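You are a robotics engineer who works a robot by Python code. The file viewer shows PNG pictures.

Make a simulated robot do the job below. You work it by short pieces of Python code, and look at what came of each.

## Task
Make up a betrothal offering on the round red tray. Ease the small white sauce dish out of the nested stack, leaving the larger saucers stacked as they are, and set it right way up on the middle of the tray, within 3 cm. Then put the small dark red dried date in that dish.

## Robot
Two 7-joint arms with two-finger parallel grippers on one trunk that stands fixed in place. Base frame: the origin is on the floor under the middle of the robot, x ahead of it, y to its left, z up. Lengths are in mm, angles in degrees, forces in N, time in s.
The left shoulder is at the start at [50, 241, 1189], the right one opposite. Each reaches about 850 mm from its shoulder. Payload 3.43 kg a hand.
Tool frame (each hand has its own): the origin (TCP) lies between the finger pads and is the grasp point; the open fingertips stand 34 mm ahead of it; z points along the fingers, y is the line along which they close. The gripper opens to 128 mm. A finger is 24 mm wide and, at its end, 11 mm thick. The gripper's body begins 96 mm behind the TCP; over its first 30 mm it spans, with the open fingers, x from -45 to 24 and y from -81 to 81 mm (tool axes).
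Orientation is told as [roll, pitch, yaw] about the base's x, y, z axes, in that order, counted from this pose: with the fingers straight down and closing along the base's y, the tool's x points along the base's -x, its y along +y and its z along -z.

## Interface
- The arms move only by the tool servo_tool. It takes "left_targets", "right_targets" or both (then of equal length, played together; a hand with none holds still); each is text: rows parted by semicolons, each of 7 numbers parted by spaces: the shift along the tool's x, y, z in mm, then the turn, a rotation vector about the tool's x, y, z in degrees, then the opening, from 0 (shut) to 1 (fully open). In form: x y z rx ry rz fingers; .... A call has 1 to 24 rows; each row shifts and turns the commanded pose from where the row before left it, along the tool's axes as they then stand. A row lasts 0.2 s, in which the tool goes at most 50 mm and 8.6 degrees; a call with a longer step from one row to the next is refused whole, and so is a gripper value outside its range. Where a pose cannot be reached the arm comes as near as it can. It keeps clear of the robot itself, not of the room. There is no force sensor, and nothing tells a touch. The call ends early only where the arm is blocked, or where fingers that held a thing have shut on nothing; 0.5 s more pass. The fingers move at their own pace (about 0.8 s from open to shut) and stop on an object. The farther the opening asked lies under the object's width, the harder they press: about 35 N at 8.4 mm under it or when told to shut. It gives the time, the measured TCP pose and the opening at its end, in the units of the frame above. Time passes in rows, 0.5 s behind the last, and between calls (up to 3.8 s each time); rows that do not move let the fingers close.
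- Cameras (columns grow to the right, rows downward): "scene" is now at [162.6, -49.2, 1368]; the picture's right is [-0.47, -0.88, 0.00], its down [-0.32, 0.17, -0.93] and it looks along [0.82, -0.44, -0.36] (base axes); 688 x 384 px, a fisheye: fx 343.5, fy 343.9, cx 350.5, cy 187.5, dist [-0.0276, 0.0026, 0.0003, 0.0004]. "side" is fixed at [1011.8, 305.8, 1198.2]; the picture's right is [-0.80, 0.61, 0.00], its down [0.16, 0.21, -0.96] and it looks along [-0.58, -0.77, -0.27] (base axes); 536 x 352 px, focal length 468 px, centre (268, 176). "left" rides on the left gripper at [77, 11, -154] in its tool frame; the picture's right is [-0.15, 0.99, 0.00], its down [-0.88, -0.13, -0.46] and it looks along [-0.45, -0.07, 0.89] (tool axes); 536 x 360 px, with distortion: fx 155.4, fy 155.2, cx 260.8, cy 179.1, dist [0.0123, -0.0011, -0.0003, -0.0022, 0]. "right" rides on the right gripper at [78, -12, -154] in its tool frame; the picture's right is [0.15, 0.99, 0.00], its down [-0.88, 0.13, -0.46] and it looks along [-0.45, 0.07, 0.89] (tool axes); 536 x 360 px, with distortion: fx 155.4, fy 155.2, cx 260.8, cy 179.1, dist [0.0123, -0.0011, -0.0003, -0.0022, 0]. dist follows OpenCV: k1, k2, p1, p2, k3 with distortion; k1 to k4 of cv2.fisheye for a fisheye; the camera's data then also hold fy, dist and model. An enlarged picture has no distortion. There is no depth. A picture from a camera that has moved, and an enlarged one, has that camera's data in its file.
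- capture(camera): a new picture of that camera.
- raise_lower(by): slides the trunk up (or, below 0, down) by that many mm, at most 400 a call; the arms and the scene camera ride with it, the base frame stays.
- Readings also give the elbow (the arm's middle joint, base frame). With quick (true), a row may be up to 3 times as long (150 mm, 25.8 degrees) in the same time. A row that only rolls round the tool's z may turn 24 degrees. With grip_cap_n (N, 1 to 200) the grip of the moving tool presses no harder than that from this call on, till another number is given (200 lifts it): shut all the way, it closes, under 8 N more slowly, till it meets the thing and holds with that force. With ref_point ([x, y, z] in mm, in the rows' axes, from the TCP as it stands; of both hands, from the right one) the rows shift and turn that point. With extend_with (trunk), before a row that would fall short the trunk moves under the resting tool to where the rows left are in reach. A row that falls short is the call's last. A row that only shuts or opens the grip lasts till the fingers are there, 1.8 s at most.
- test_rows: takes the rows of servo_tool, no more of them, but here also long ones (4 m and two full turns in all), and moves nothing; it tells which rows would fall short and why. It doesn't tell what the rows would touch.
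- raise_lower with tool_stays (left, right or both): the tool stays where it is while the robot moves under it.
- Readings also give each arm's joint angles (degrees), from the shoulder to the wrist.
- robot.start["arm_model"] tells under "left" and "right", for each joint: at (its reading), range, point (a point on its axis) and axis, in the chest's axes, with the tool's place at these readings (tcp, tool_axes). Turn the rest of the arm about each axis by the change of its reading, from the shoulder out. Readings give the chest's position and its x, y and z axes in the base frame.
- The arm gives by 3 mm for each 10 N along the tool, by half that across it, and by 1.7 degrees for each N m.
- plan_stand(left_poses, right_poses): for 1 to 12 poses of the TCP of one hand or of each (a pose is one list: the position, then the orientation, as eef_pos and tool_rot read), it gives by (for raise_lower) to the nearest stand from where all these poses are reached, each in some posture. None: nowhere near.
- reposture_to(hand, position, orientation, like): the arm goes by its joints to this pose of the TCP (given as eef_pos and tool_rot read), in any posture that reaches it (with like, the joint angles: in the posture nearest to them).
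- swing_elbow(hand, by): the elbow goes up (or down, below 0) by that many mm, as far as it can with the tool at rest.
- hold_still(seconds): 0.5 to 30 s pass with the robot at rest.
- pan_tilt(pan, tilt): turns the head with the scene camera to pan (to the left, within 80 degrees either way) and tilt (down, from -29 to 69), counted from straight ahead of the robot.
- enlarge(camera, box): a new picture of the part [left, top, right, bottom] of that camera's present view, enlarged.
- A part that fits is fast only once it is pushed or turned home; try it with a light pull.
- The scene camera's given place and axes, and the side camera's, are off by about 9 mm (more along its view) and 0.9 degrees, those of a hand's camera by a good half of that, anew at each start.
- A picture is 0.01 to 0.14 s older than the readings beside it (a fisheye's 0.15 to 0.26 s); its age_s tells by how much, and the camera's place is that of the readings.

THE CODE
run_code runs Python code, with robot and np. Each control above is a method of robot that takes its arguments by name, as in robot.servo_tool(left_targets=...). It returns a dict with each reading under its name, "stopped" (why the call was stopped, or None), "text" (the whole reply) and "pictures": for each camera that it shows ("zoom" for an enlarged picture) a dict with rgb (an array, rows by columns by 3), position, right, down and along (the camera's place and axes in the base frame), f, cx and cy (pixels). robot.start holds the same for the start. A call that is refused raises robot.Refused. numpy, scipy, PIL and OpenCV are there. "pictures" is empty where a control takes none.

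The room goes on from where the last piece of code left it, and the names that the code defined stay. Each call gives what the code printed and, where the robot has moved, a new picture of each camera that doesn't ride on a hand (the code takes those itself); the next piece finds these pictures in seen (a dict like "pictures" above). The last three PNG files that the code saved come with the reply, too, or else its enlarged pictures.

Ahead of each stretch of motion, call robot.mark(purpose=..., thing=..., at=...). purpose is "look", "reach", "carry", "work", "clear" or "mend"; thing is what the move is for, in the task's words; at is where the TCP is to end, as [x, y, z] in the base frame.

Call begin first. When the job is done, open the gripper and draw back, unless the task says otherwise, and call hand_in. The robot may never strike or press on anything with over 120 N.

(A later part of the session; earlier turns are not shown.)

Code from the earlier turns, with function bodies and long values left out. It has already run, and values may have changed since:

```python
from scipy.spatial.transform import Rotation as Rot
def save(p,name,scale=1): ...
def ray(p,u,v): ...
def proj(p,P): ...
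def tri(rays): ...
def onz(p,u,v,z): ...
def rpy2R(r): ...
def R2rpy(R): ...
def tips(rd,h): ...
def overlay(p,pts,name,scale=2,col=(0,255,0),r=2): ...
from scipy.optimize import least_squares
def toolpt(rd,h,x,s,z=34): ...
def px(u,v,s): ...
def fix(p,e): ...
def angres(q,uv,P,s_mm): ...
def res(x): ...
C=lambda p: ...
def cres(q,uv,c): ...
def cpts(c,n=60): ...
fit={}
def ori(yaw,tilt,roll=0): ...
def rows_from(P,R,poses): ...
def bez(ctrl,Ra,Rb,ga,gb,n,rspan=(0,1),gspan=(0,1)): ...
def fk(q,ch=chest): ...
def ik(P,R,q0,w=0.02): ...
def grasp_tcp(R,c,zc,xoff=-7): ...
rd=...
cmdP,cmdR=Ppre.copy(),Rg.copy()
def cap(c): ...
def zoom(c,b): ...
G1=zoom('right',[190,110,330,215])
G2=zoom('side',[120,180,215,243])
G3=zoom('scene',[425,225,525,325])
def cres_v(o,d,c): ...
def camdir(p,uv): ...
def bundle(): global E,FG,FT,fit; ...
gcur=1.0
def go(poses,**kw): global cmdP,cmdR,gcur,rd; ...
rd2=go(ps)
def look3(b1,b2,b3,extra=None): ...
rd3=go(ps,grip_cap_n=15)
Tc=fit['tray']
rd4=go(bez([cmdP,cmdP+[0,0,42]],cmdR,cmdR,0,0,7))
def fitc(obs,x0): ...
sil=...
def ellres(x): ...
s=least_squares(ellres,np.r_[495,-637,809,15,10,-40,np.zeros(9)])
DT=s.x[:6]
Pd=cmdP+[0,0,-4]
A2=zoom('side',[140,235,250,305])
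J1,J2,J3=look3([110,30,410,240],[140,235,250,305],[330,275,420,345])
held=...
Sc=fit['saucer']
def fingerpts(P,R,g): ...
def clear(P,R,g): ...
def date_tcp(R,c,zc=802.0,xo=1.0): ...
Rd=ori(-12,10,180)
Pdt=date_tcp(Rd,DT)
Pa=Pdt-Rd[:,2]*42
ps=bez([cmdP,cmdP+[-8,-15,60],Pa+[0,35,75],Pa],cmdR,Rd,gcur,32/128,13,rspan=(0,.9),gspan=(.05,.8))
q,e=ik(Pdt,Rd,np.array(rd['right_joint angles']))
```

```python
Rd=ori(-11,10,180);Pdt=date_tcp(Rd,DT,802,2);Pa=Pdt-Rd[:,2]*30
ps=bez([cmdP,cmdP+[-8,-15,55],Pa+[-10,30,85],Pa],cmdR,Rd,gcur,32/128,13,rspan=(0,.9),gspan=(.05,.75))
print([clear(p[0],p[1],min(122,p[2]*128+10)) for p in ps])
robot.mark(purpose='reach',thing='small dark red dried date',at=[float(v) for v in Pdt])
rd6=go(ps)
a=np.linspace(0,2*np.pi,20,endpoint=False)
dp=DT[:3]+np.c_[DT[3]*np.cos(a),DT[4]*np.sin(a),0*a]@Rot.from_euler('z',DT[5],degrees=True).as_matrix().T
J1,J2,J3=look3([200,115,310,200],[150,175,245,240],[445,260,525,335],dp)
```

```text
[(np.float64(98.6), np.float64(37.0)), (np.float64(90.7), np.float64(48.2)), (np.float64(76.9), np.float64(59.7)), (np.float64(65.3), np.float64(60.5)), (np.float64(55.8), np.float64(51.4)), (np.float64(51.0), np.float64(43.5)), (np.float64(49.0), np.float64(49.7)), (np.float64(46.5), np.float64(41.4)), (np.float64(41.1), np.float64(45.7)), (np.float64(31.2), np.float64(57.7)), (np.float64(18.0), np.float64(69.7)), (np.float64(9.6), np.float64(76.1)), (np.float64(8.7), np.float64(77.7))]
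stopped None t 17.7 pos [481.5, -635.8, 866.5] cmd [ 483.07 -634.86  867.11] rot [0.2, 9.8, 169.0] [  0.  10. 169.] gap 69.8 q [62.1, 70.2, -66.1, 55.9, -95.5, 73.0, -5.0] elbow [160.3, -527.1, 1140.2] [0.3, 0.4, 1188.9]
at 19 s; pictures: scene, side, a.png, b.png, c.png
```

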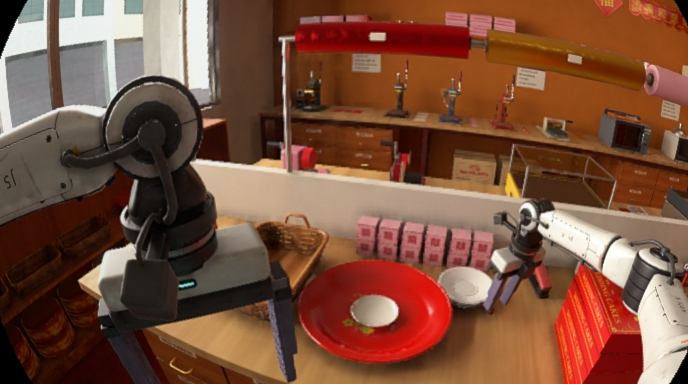

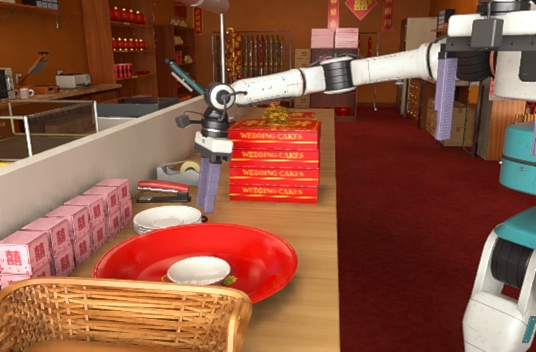

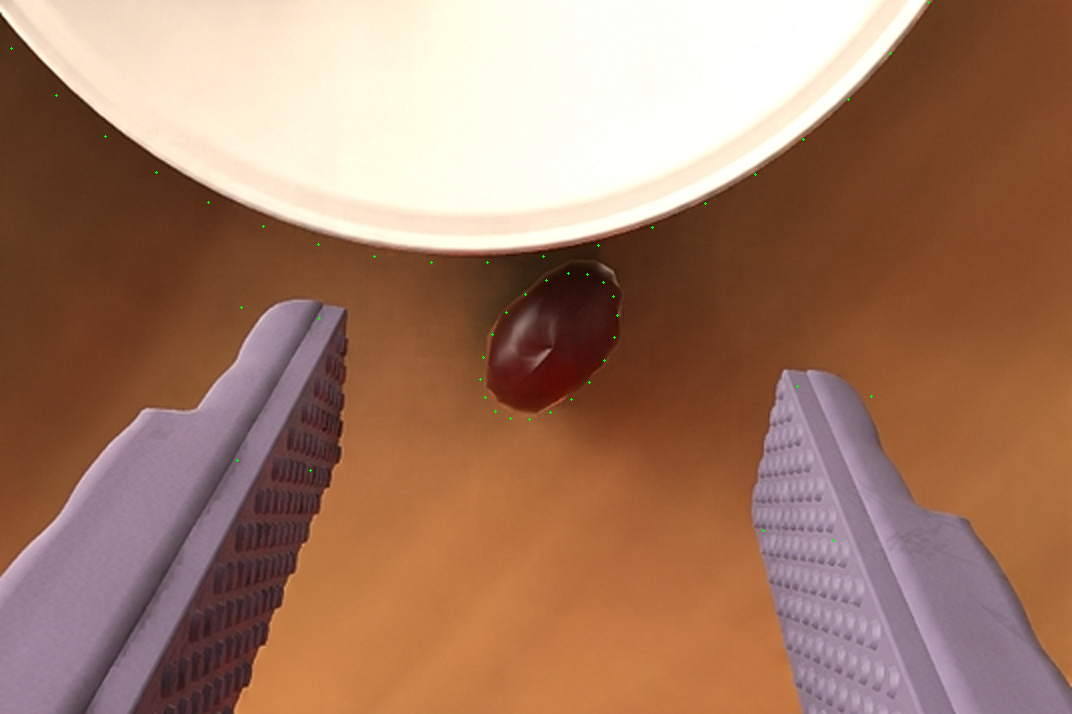

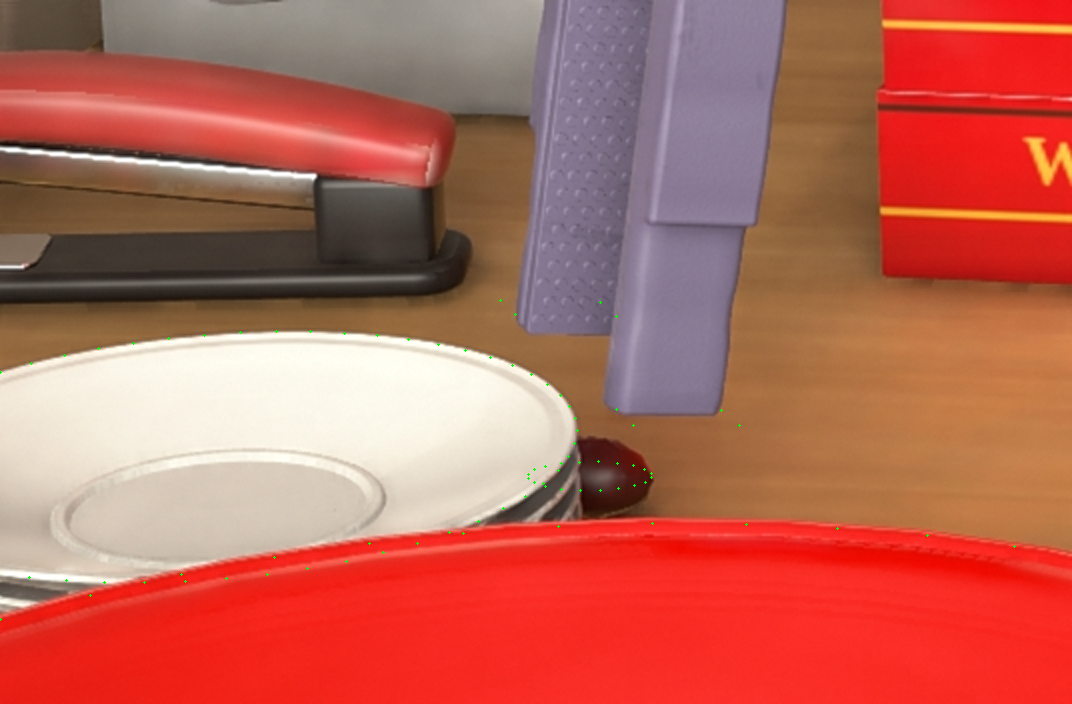

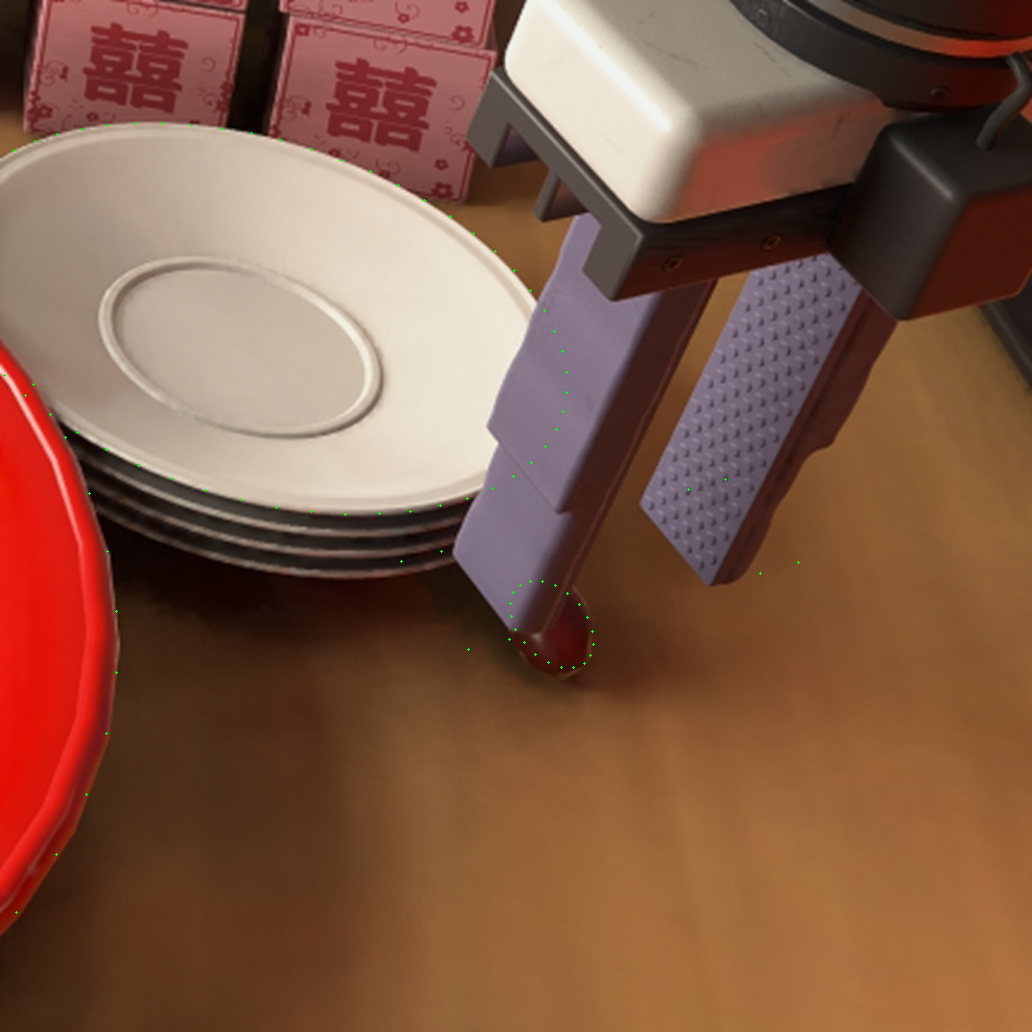

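```python
r=robot.capture(camera='right');print(r['text'],[k for k in r])
rd=dict(rd6);rd['right_finger_gap']=32
tg=dict(rd);tg['right_eef_pos']=np.array(rd['right_eef_pos'])+Pdt-Pa
J1,J2,J3=look3([200,115,310,200],[150,175,245,240],[445,260,525,335],np.r_[dp,tips(tg,'right')])
```

```text
taken ['stopped', 'text', 'taken', 'pictures']
at 19 s; pictures: a.png, b.png, c.png
```

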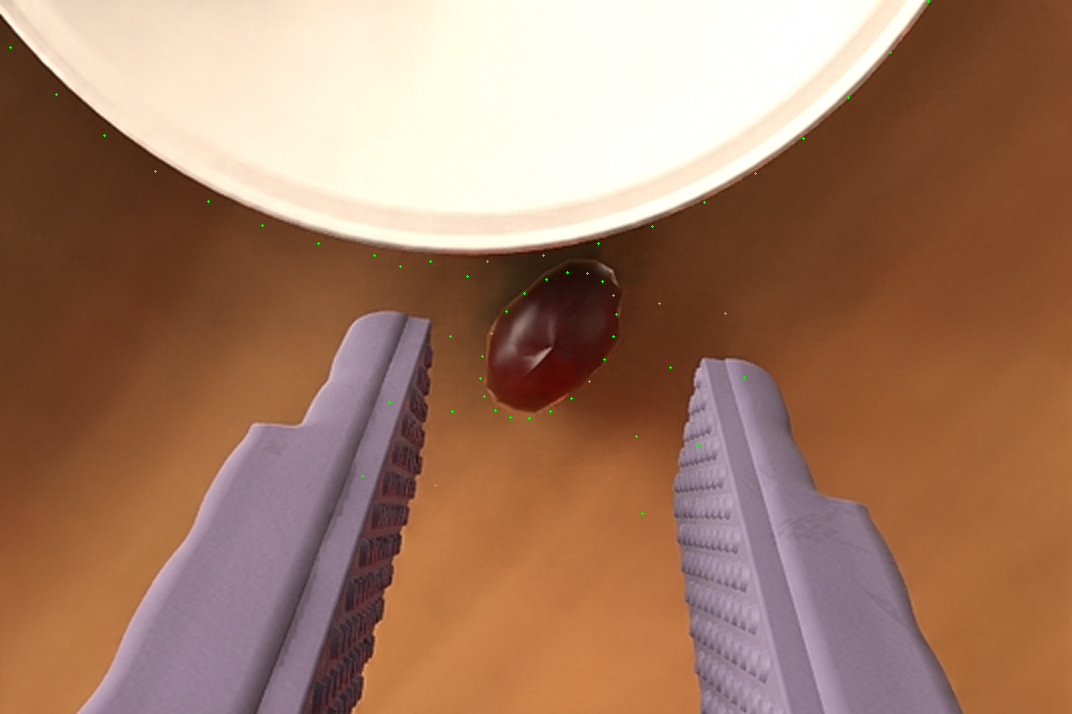

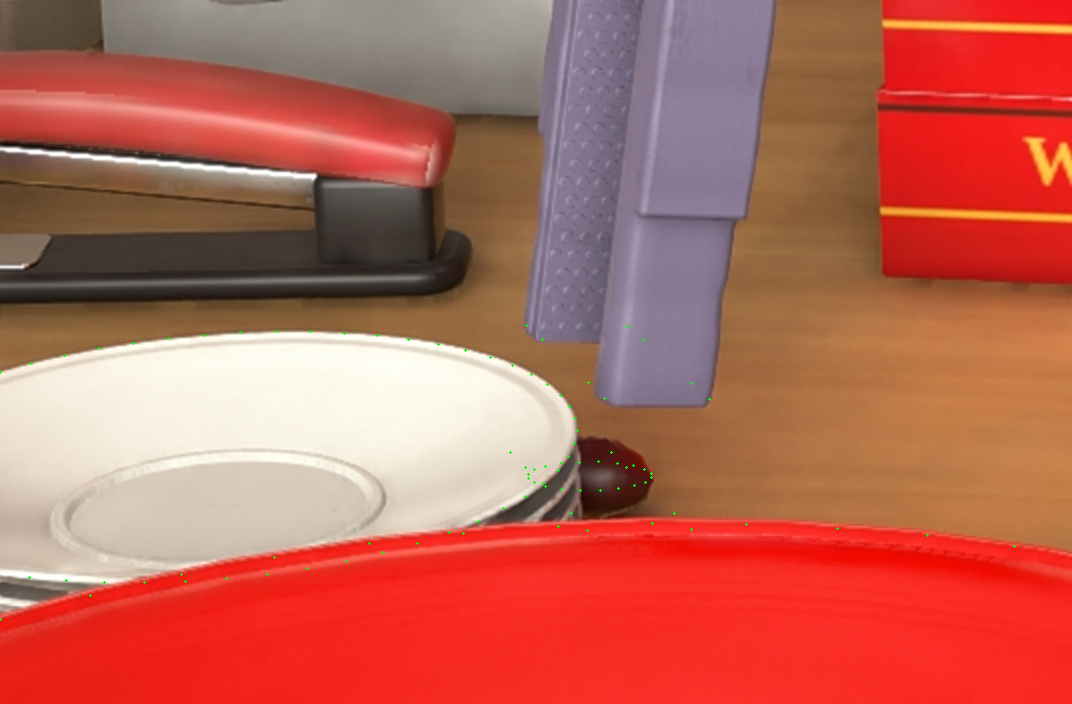

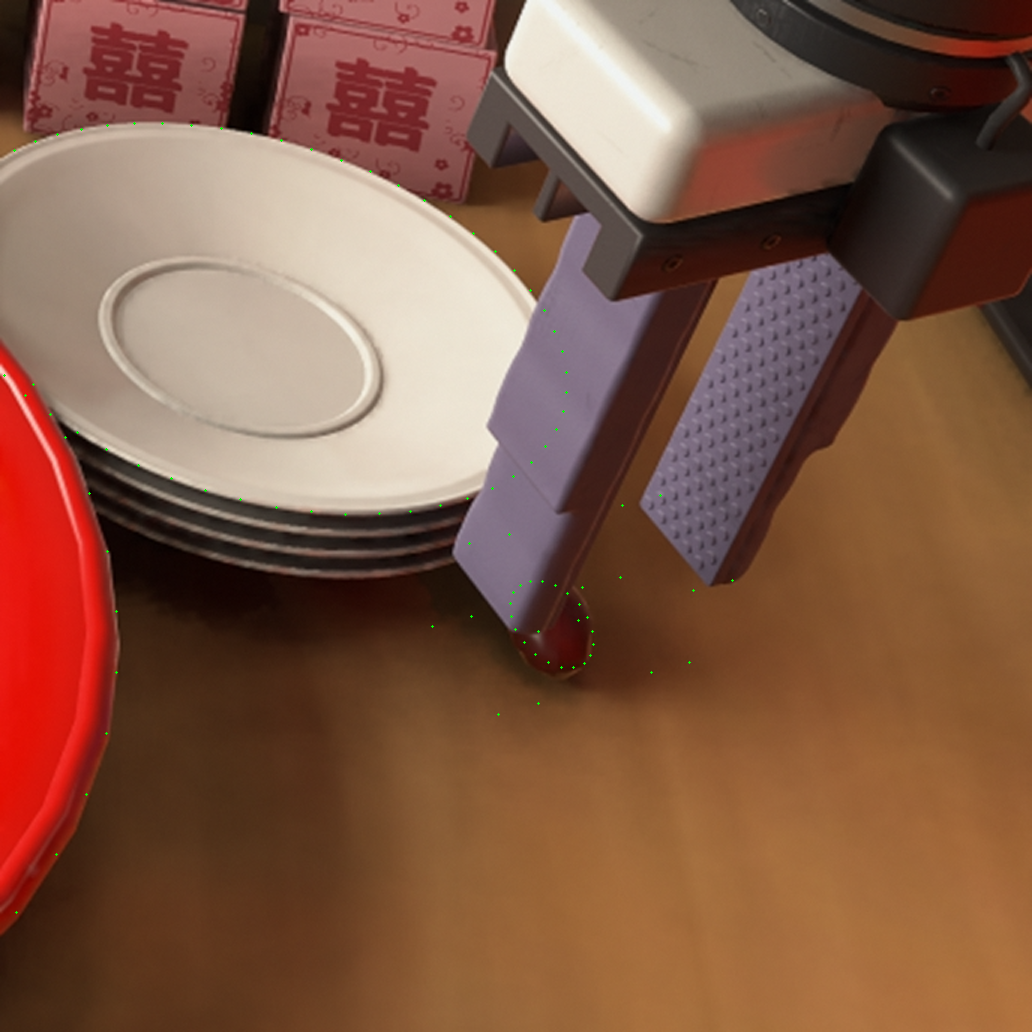

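```python
Pdt2=Pdt+[0.7,0,0.3]
ps=bez([cmdP,cmdP+[0,0,-15],Pdt2],cmdR,Rd,gcur,gcur,6)+[(Pdt2,Rd,0.0)]
robot.mark(purpose='reach',thing='small dark red dried date',at=[float(v) for v in Pdt2])
rd7=go(ps,grip_cap_n=10)
J1,J2,J3=look3([200,115,310,200],[150,175,245,240],[445,260,525,335],dp)
```

```text
stopped None t 21.5 pos [488.8, -636.9, 836.7] cmd [ 488.89 -635.85  837.87] rot [0.1, 9.7, 169.1] [  0.  10. 169.] gap 28.1 q [62.1, 66.8, -70.0, 50.3, -93.3, 69.0, -7.3] elbow [176.1, -517.6, 1130.1] [0.3, 0.4, 1189.1]
at 22 s; pictures: scene, side, a.png, b.png, c.png
```

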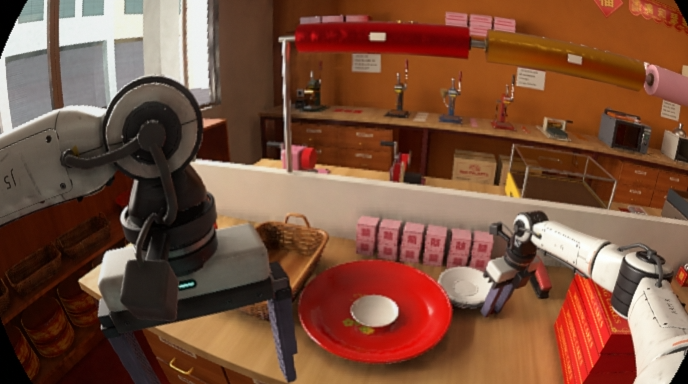

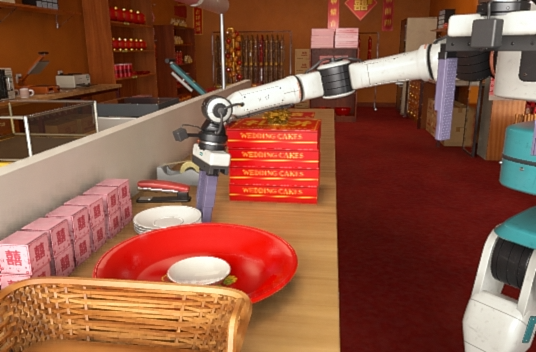

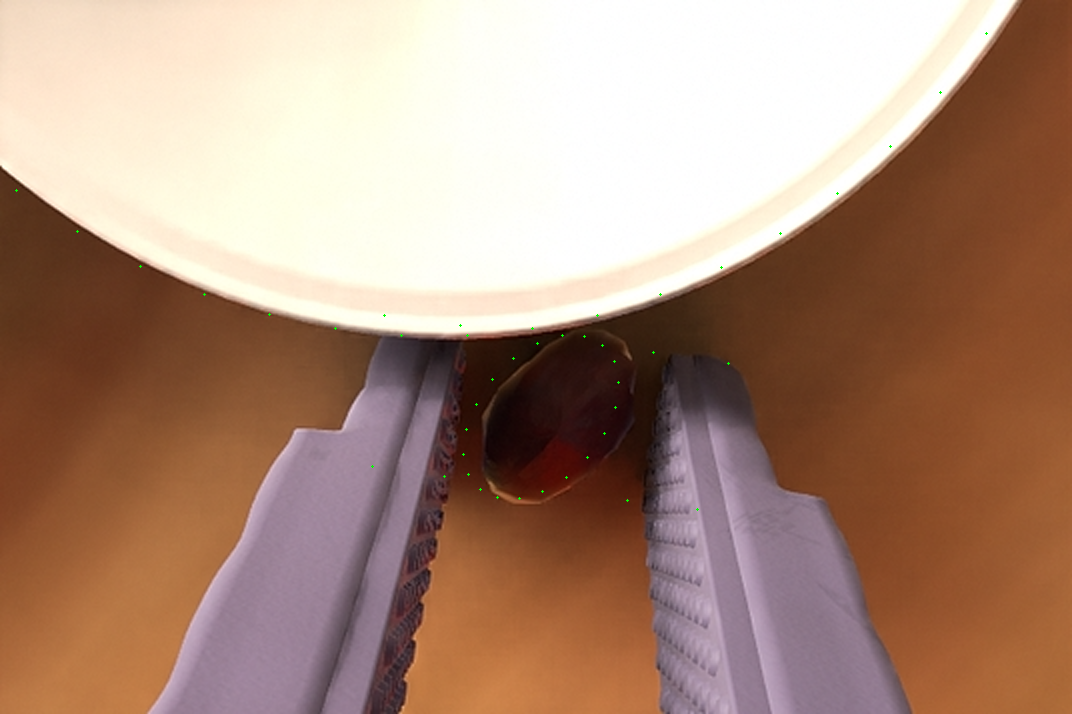

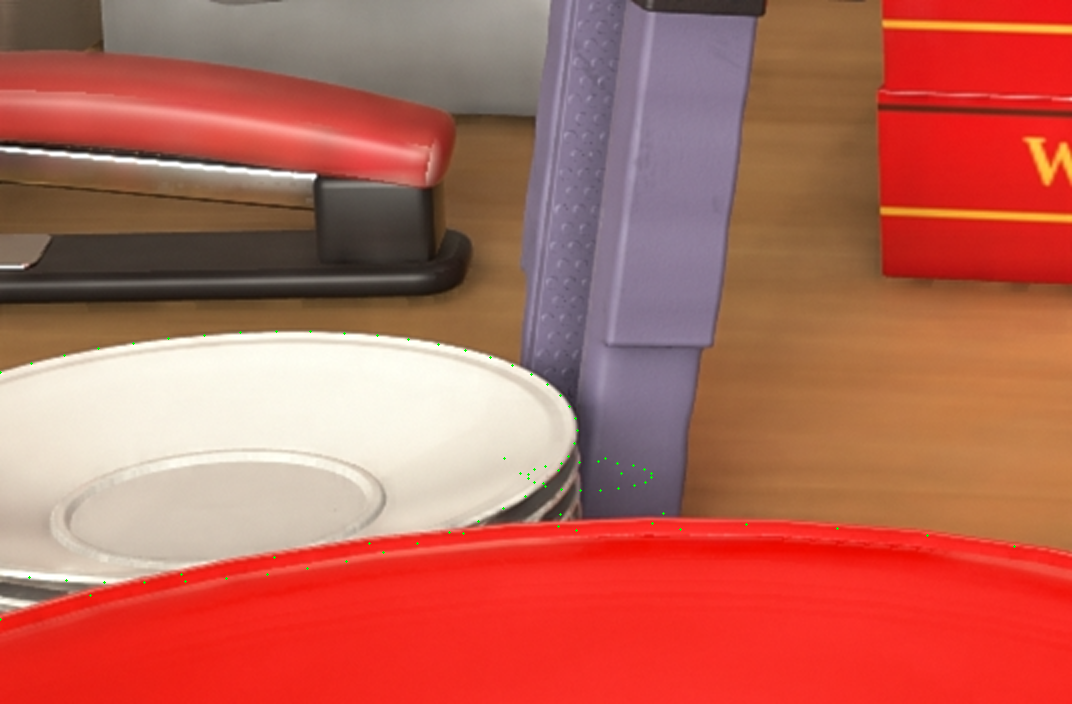

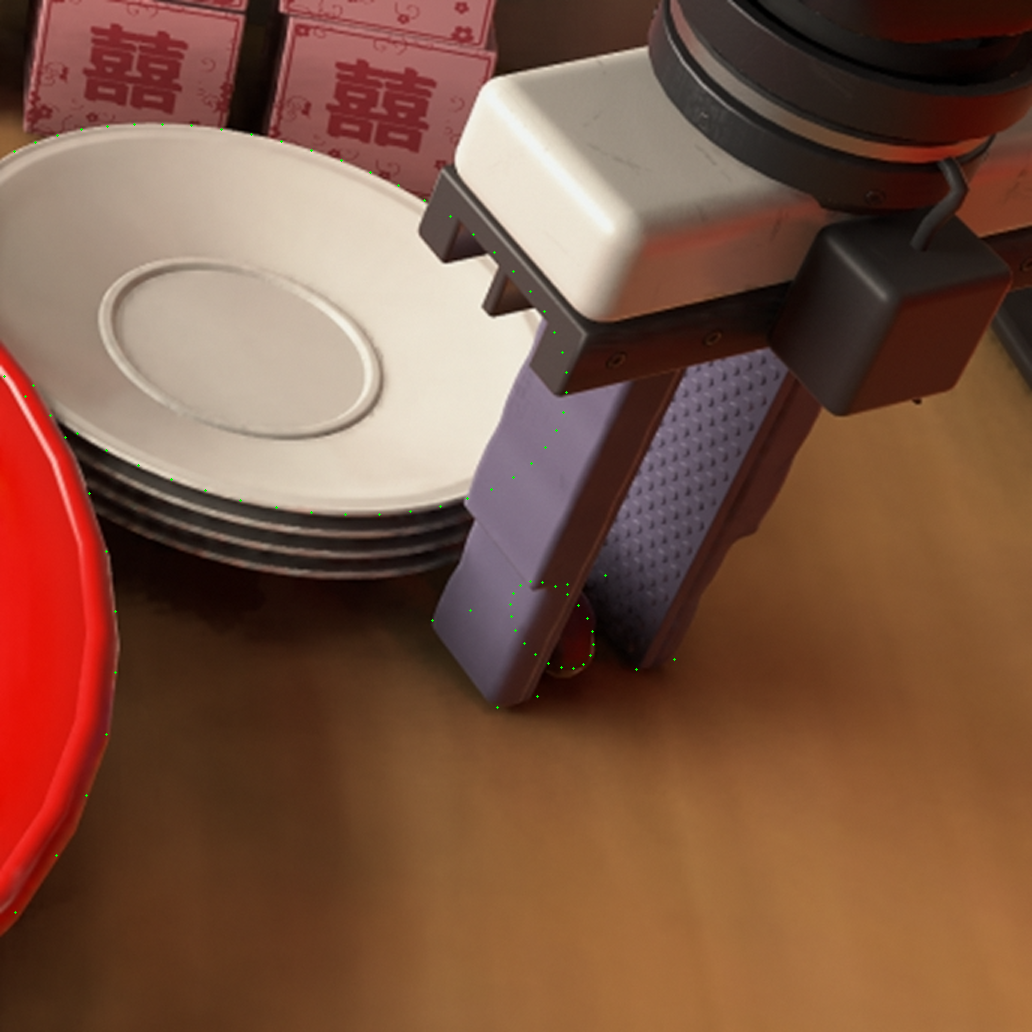

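```python
rd7=go([(cmdP,cmdR,0.0)]*2,grip_cap_n=15)
J1=zoom('right',[200,115,310,200]);overlay(J1,[],'a.png',2)
```

```text
stopped stopped in row 2 (right hand): the held thing left the tool; the commanded pose is now the measured one t 22.1 pos [488.7, -637.0, 836.6] cmd [ 488.89 -635.85  837.87] rot [0.1, 9.7, 169.1] [  0.  10. 169.] gap 20.4 q [62.1, 66.8, -70.0, 50.3, -93.3, 69.0, -7.3] elbow [176.1, -517.6, 1130.1] [0.3, 0.4, 1189.1]
at 22 s; pictures: scene, side, a.png
```

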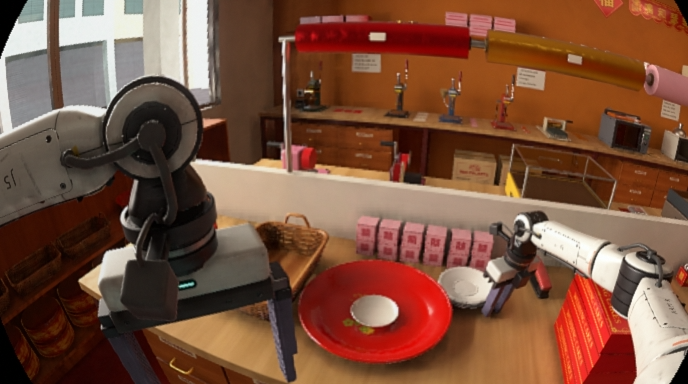

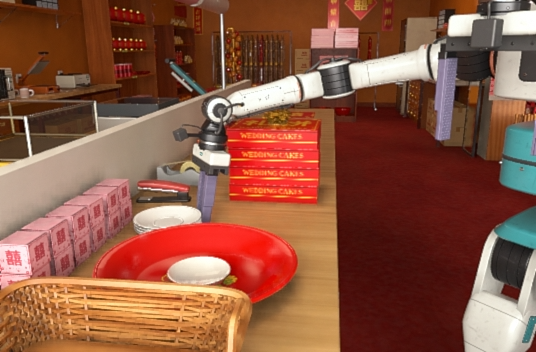

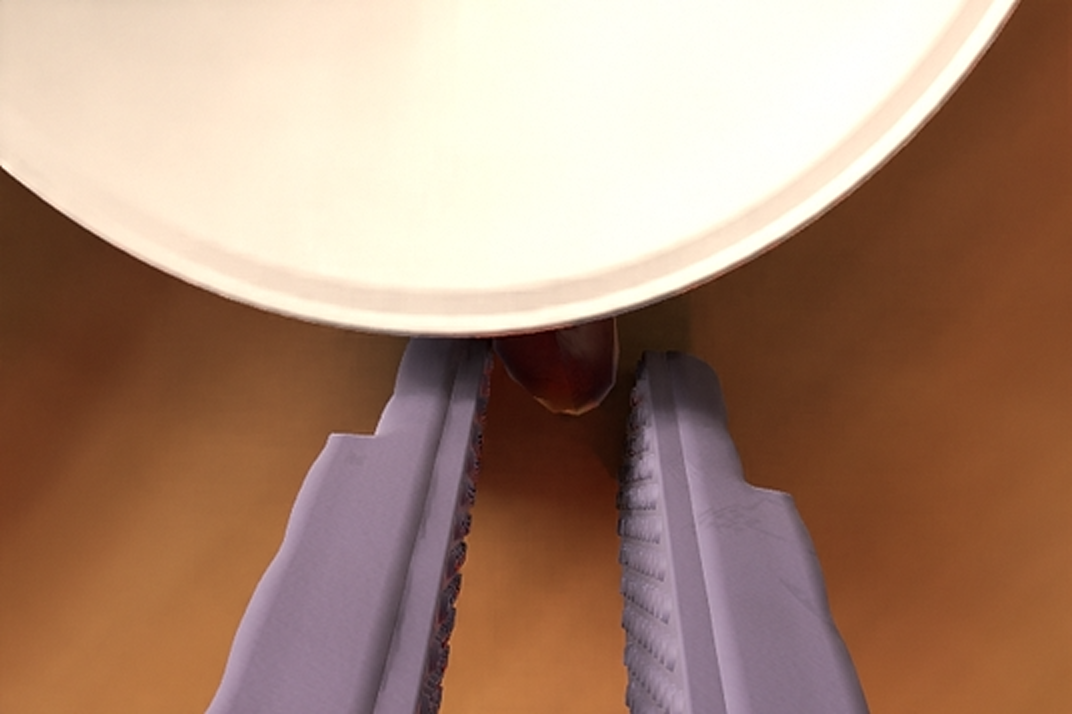

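```python
print(rd7['text'])
cmdP=np.array(rd7['right_eef_pos'],float);cmdR=rpy2R(rd7['right_tool_rot'])
J1,J2,J3=look3([200,115,310,200],[160,185,240,240],[455,280,515,330],dp)
```

```text
t: 22.1
left_eef_pos: [371.5, -27.7, 1102.2]
left_tool_rot: [-0.1, 0.1, 0.1]
left_finger_gap: 128.3
left_joint angles: [110.8, 8.8, -85.5, 94.1, -68.9, 95.8, -92.7]
left_elbow: [336.4, 269.3, 1300.7]
right_eef_pos: [488.7, -637.0, 836.6]
right_tool_rot: [0.1, 9.7, 169.1]
right_finger_gap: 20.4
right_joint angles: [62.1, 66.8, -70.0, 50.3, -93.3, 69.0, -7.3]
right_elbow: [176.1, -517.6, 1130.1]
right joints allow a turn about the tool's z of: [180.0, -160.0]
trunk travel left (down, up): [-360.0, 41.0]
chest position: [0.3, 0.4, 1189.1]
chest axes: [[1.0, 0.0, 0.0], [0.0, 1.0, 0.0], [0.0, 0.0, 1.0]]
head pan, tilt: [-28.0, 21.4]
stopped in row 2 (right hand): the held thing left the tool; the commanded pose is now the measured one
at 22 s; pictures: a.png, b.png, c.png
```

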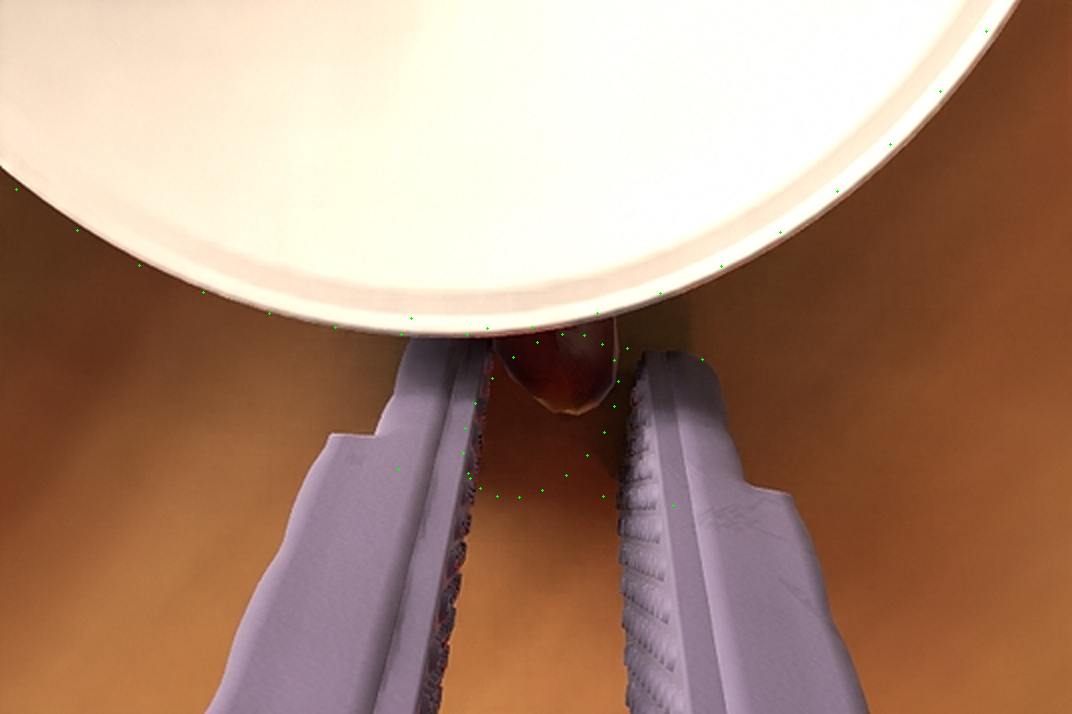

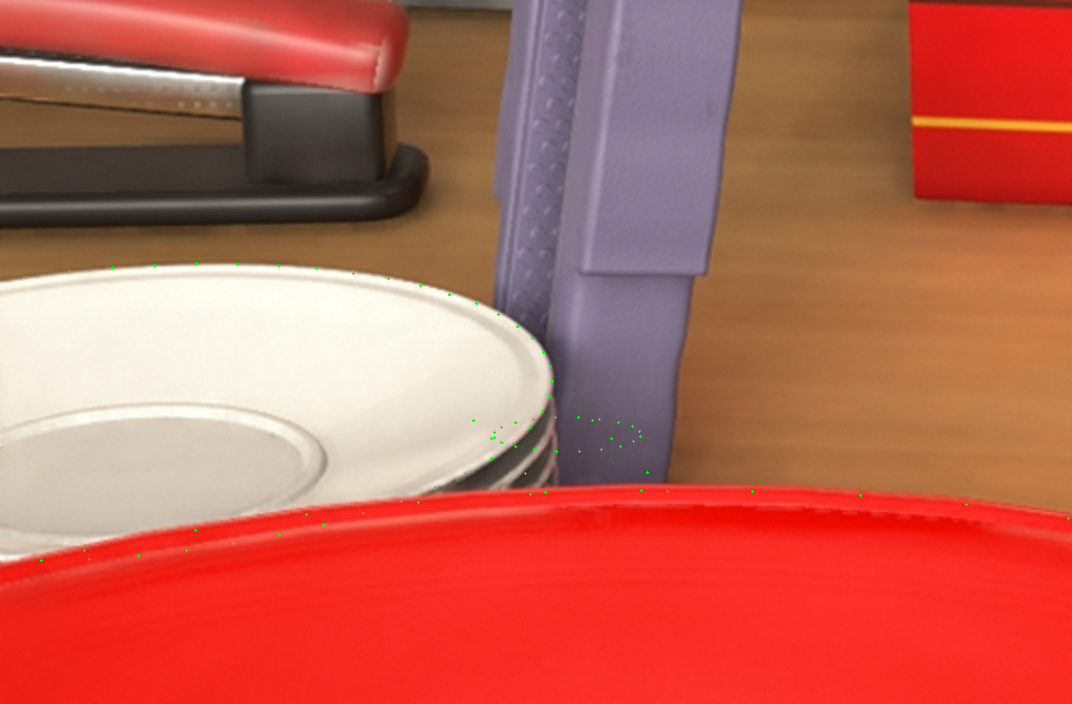

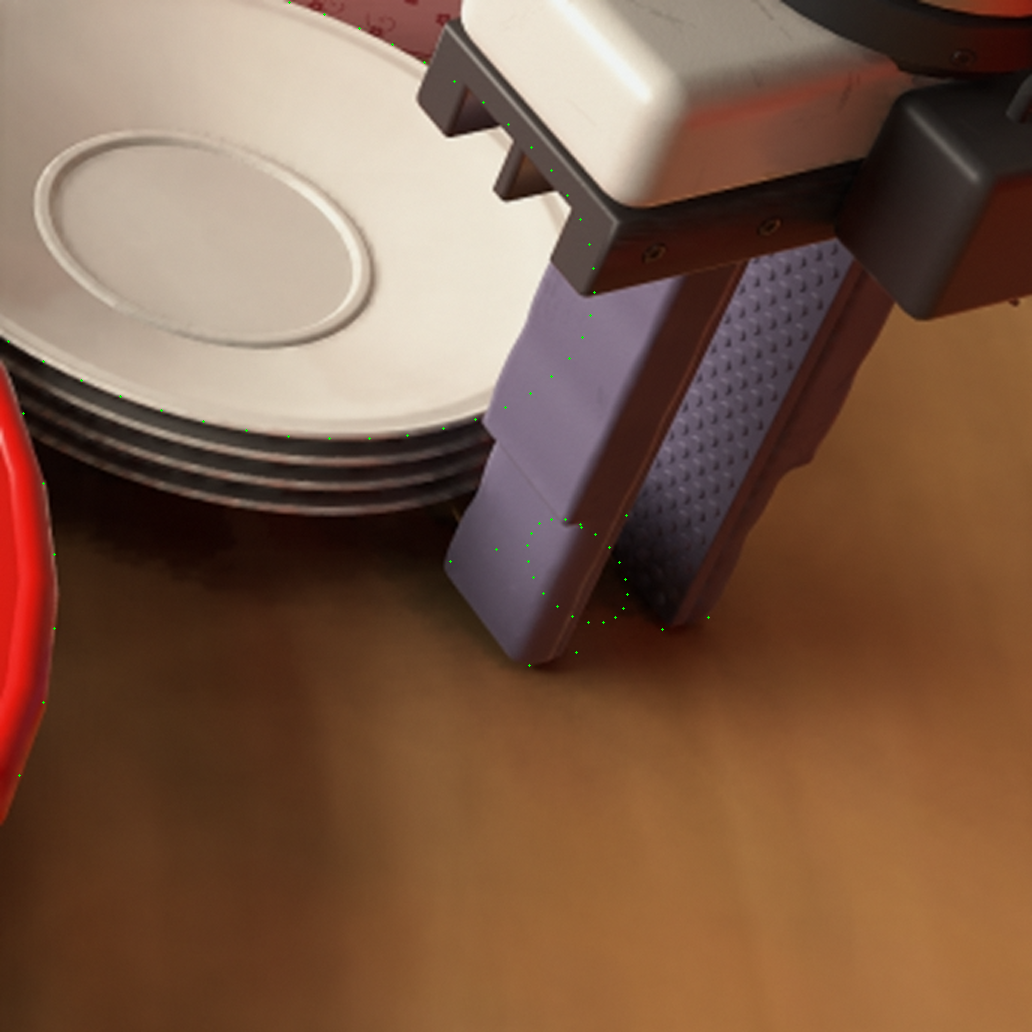

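```python
L1=zoom('left',[65,180,115,220]);overlay(C(L1),np.r_[dp,tips(rd,'right'),cpts(Sc)],'d.png',2,r=1)
```

```text
at 22 s; pictures: d.png
```

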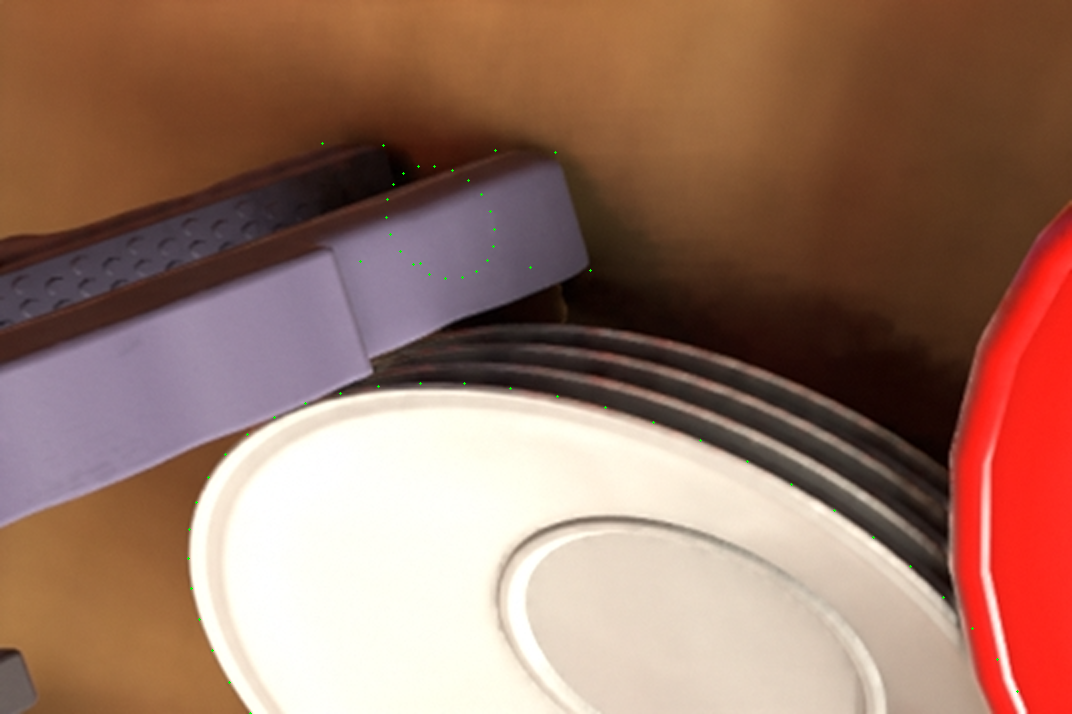

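```python
for n,r in [('rd2',rd2),('rd3',rd3),('rd4',rd4),('rd6',rd6)]: print(n,'allow a turn' in r['text'])
sil=[(J1,[px(*v,2) for v in [(497,338),(500,355),(515,380),(545,408),(570,415),(595,407),(612,385),(620,352),(614,320)]]),
(L1,[px(*v,2) for v in [(560,287),(566,302),(565,320)]]),(J3,[px(*v,1.5) for v in [(452,505),(460,520)]])]
s=least_squares(lambda y:ellres(np.r_[y[:2],808,14.2,9.2,y[2:]]),np.r_[509,-637,5,np.zeros(9)]);print(s.x,np.std(s.fun))
DT2=np.r_[s.x[:2]+s.x[3:5],808,14.2,9.2,s.x[2]]
print('in tool',cmdR.T@(DT2[:3]-cmdP),'to saucer',np.linalg.norm(DT2[:2]-Sc[:2]),np.degrees(np.arctan2(*(Sc[:2]-DT2[:2])[::-1])))
# saucer rim in the same picture
rim=[px(*v,2) for v in [(0,168),(100,238),(200,292),(300,325),(450,339),(600,320),(700,285),(800,227),(900,147),(1020,2)]]
q=C(J1);dd=np.array([ray(q,*uv)[1] for uv in rim])
s2=least_squares(lambda c:cres_v(q['position'],dd,np.r_[c,Sc[2:]]),Sc[:2]);print(s2.x,Sc)
im=np.clip((J1['rgb']/255.)**0.55*255,0,255).astype(np.uint8);J1b=dict(C(J1));J1b['rgb']=im
Rz=Rot.from_euler('z',DT2[5],degrees=True).as_matrix()
dp2=DT2[:3]+np.c_[DT2[3]*np.cos(a),DT2[4]*np.sin(a),0*a]@Rz.T
bx=DT2[:3]+np.array([[sx*14.2,sy*9.2,0] for sx in(-1,1) for sy in(-1,1)])@Rz.T
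overlay(J1b,np.r_[dp2,bx],'a.png',2,r=1)
```

```text
rd2 True
rd3 True
rd4 True
rd6 True
[ 509.77 -639.53   12.71   -0.36   -0.44   -0.64    0.24    0.32   -0.31    0.12    0.13   -0.05] 0.7741916931353416
in tool [15.78 -1.05 31.71] to saucer 78.4952719685705 7.499811150276297
[ 586.72 -630.99] [ 587.23 -629.73  837.5    74.95]
at 22 s; pictures: a.png
```

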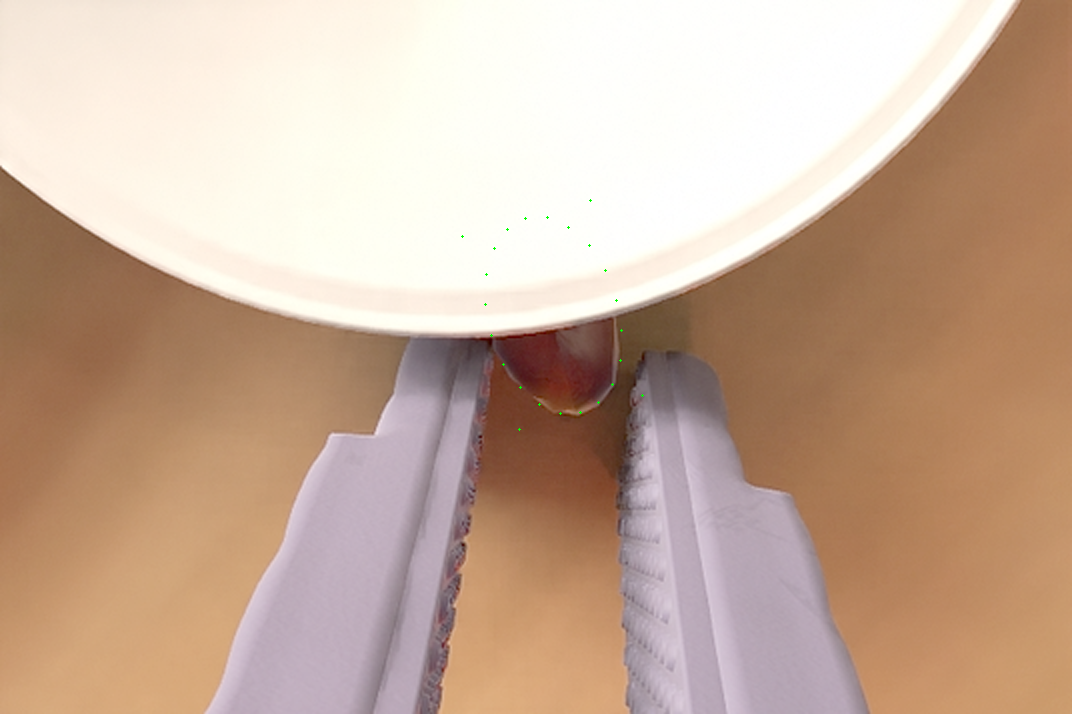

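```python
Pb=cmdP+[-18,-2,0.6]
robot.mark(purpose='mend',thing='small dark red dried date',at=[float(v) for v in Pb])
rd8=go(bez([cmdP,Pb],cmdR,cmdR,0,0,3))
J1,J2,J3=look3([200,115,310,200],[160,185,240,240],[455,280,515,330],dp2)
```

```text
stopped None t 23.1 pos [470.5, -638.9, 836.4] cmd [ 470.7 -639.   837.2] rot [0.2, 9.8, 169.0] [  0.1   9.7 169.1] gap 16.5 q [59.8, 71.0, -70.0, 56.0, -92.2, 67.7, -5.6] elbow [156.3, -528.2, 1134.7] [0.2, 0.4, 1189.1]
at 23 s; pictures: scene, side, a.png, b.png, c.png
```

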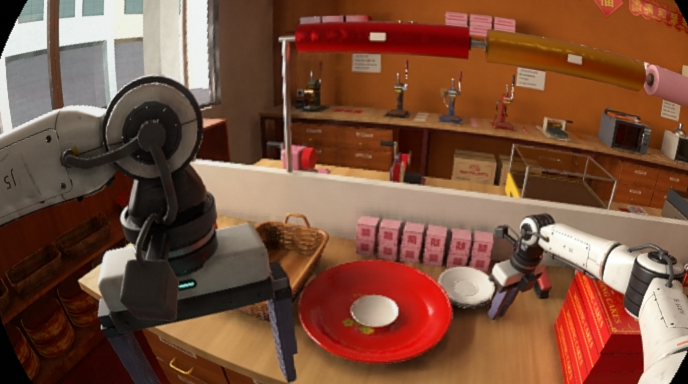

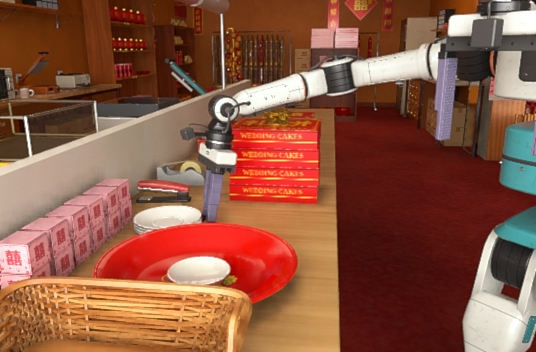

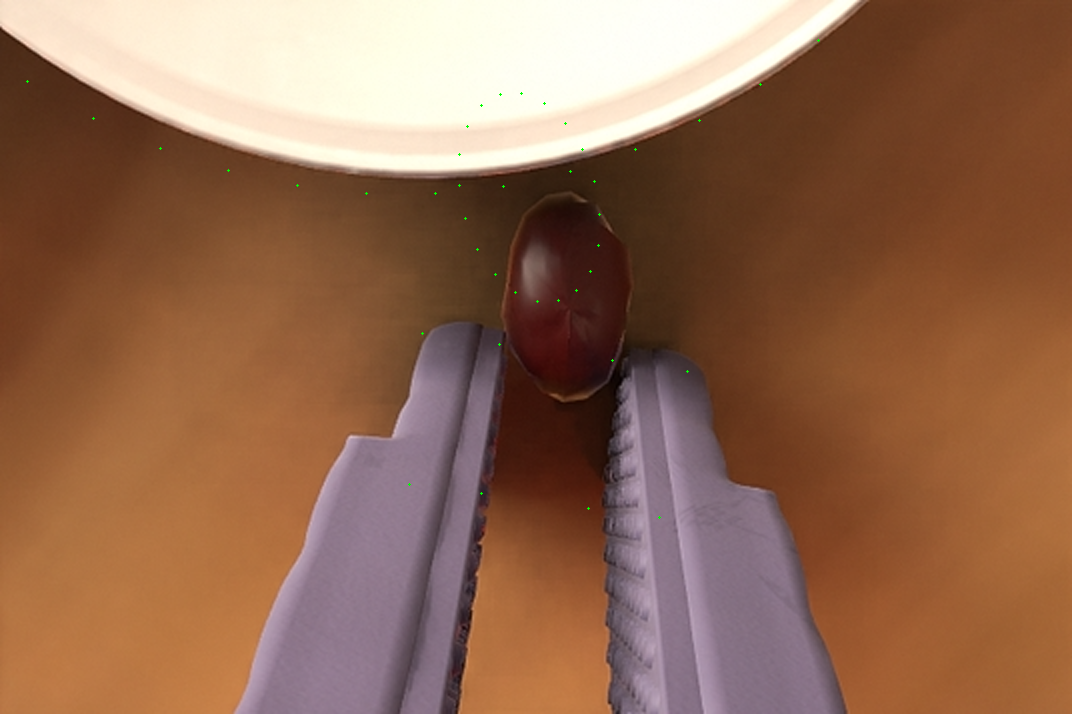

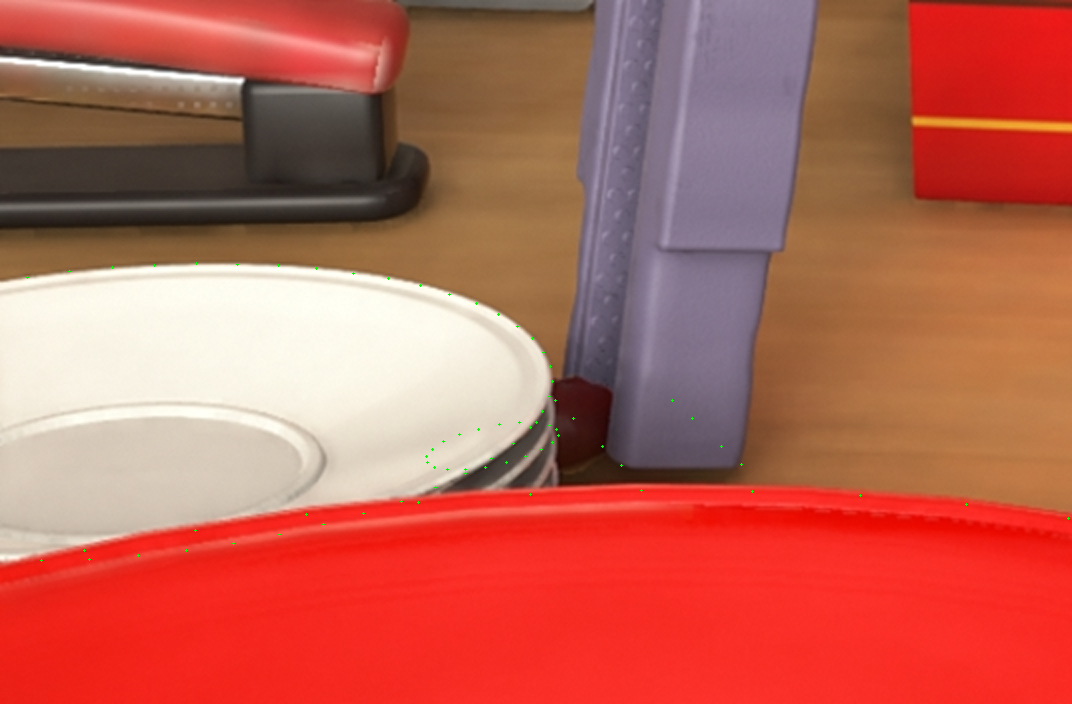

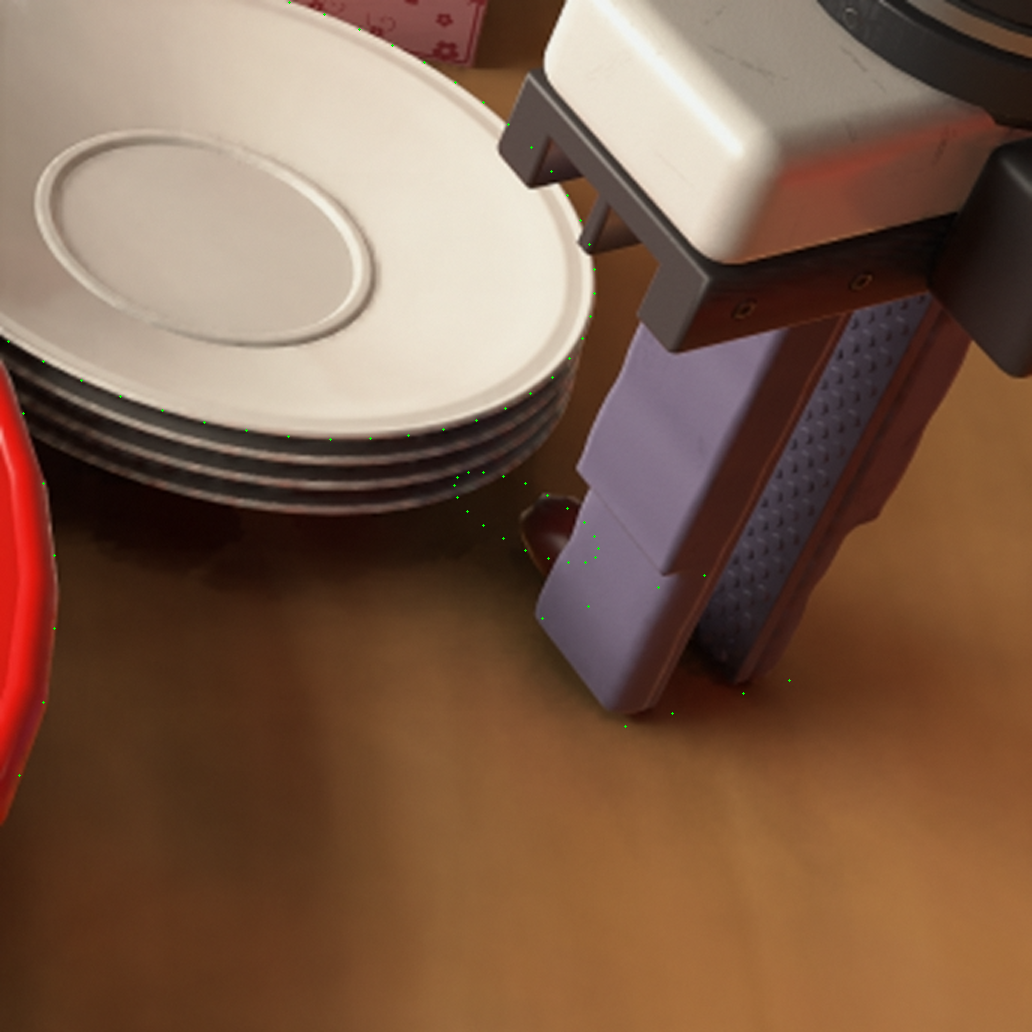

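```python
q=C(J1)
dc=onz(q,*px(568,297,2),808.5)
# correct by the fingertip corners seen in the same picture
Tm=np.array(rd8['right_eef_pos'])+rpy2R(rd8['right_tool_rot'])@[12,0,34]
seen_tip=onz(q,*px(565,341,2),Tm[2]);dc=dc+Tm-seen_tip
print(dc,cmdR.T@(dc-cmdP))
Rd=ori(-5,9,180);Pdt=date_tcp(Rd,dc,802.2,1);print(Pdt,clear(Pdt,Rd,30))
g=30/128
robot.mark(purpose='mend',thing='small dark red dried date',at=[float(v) for v in Pdt])
ps=[(cmdP,cmdR,g)]+bez([cmdP,Pdt],cmdR,Rd,g,g,4)
rd9=go(ps)
J1,J2,J3=look3([200,115,310,200],[160,185,240,240],[455,280,515,330])
```

```text
[ 494.46 -643.12  808.5 ] [18.93 -0.51 32.35]
[ 488.96 -642.64  837.66] (np.float64(4.8), np.float64(84.0))
stopped None t 24.7 pos [488.6, -643.9, 838.8] cmd [ 488.96 -642.64  837.66] rot [0.2, 9.1, 174.9] [  0.   9. 175.] gap 30.6 q [63.0, 65.4, -69.4, 46.2, -92.7, 70.6, -16.2] elbow [184.1, -515.6, 1128.8] [0.3, 0.4, 1189.1]
at 25 s; pictures: scene, side, a.png, b.png, c.png
```

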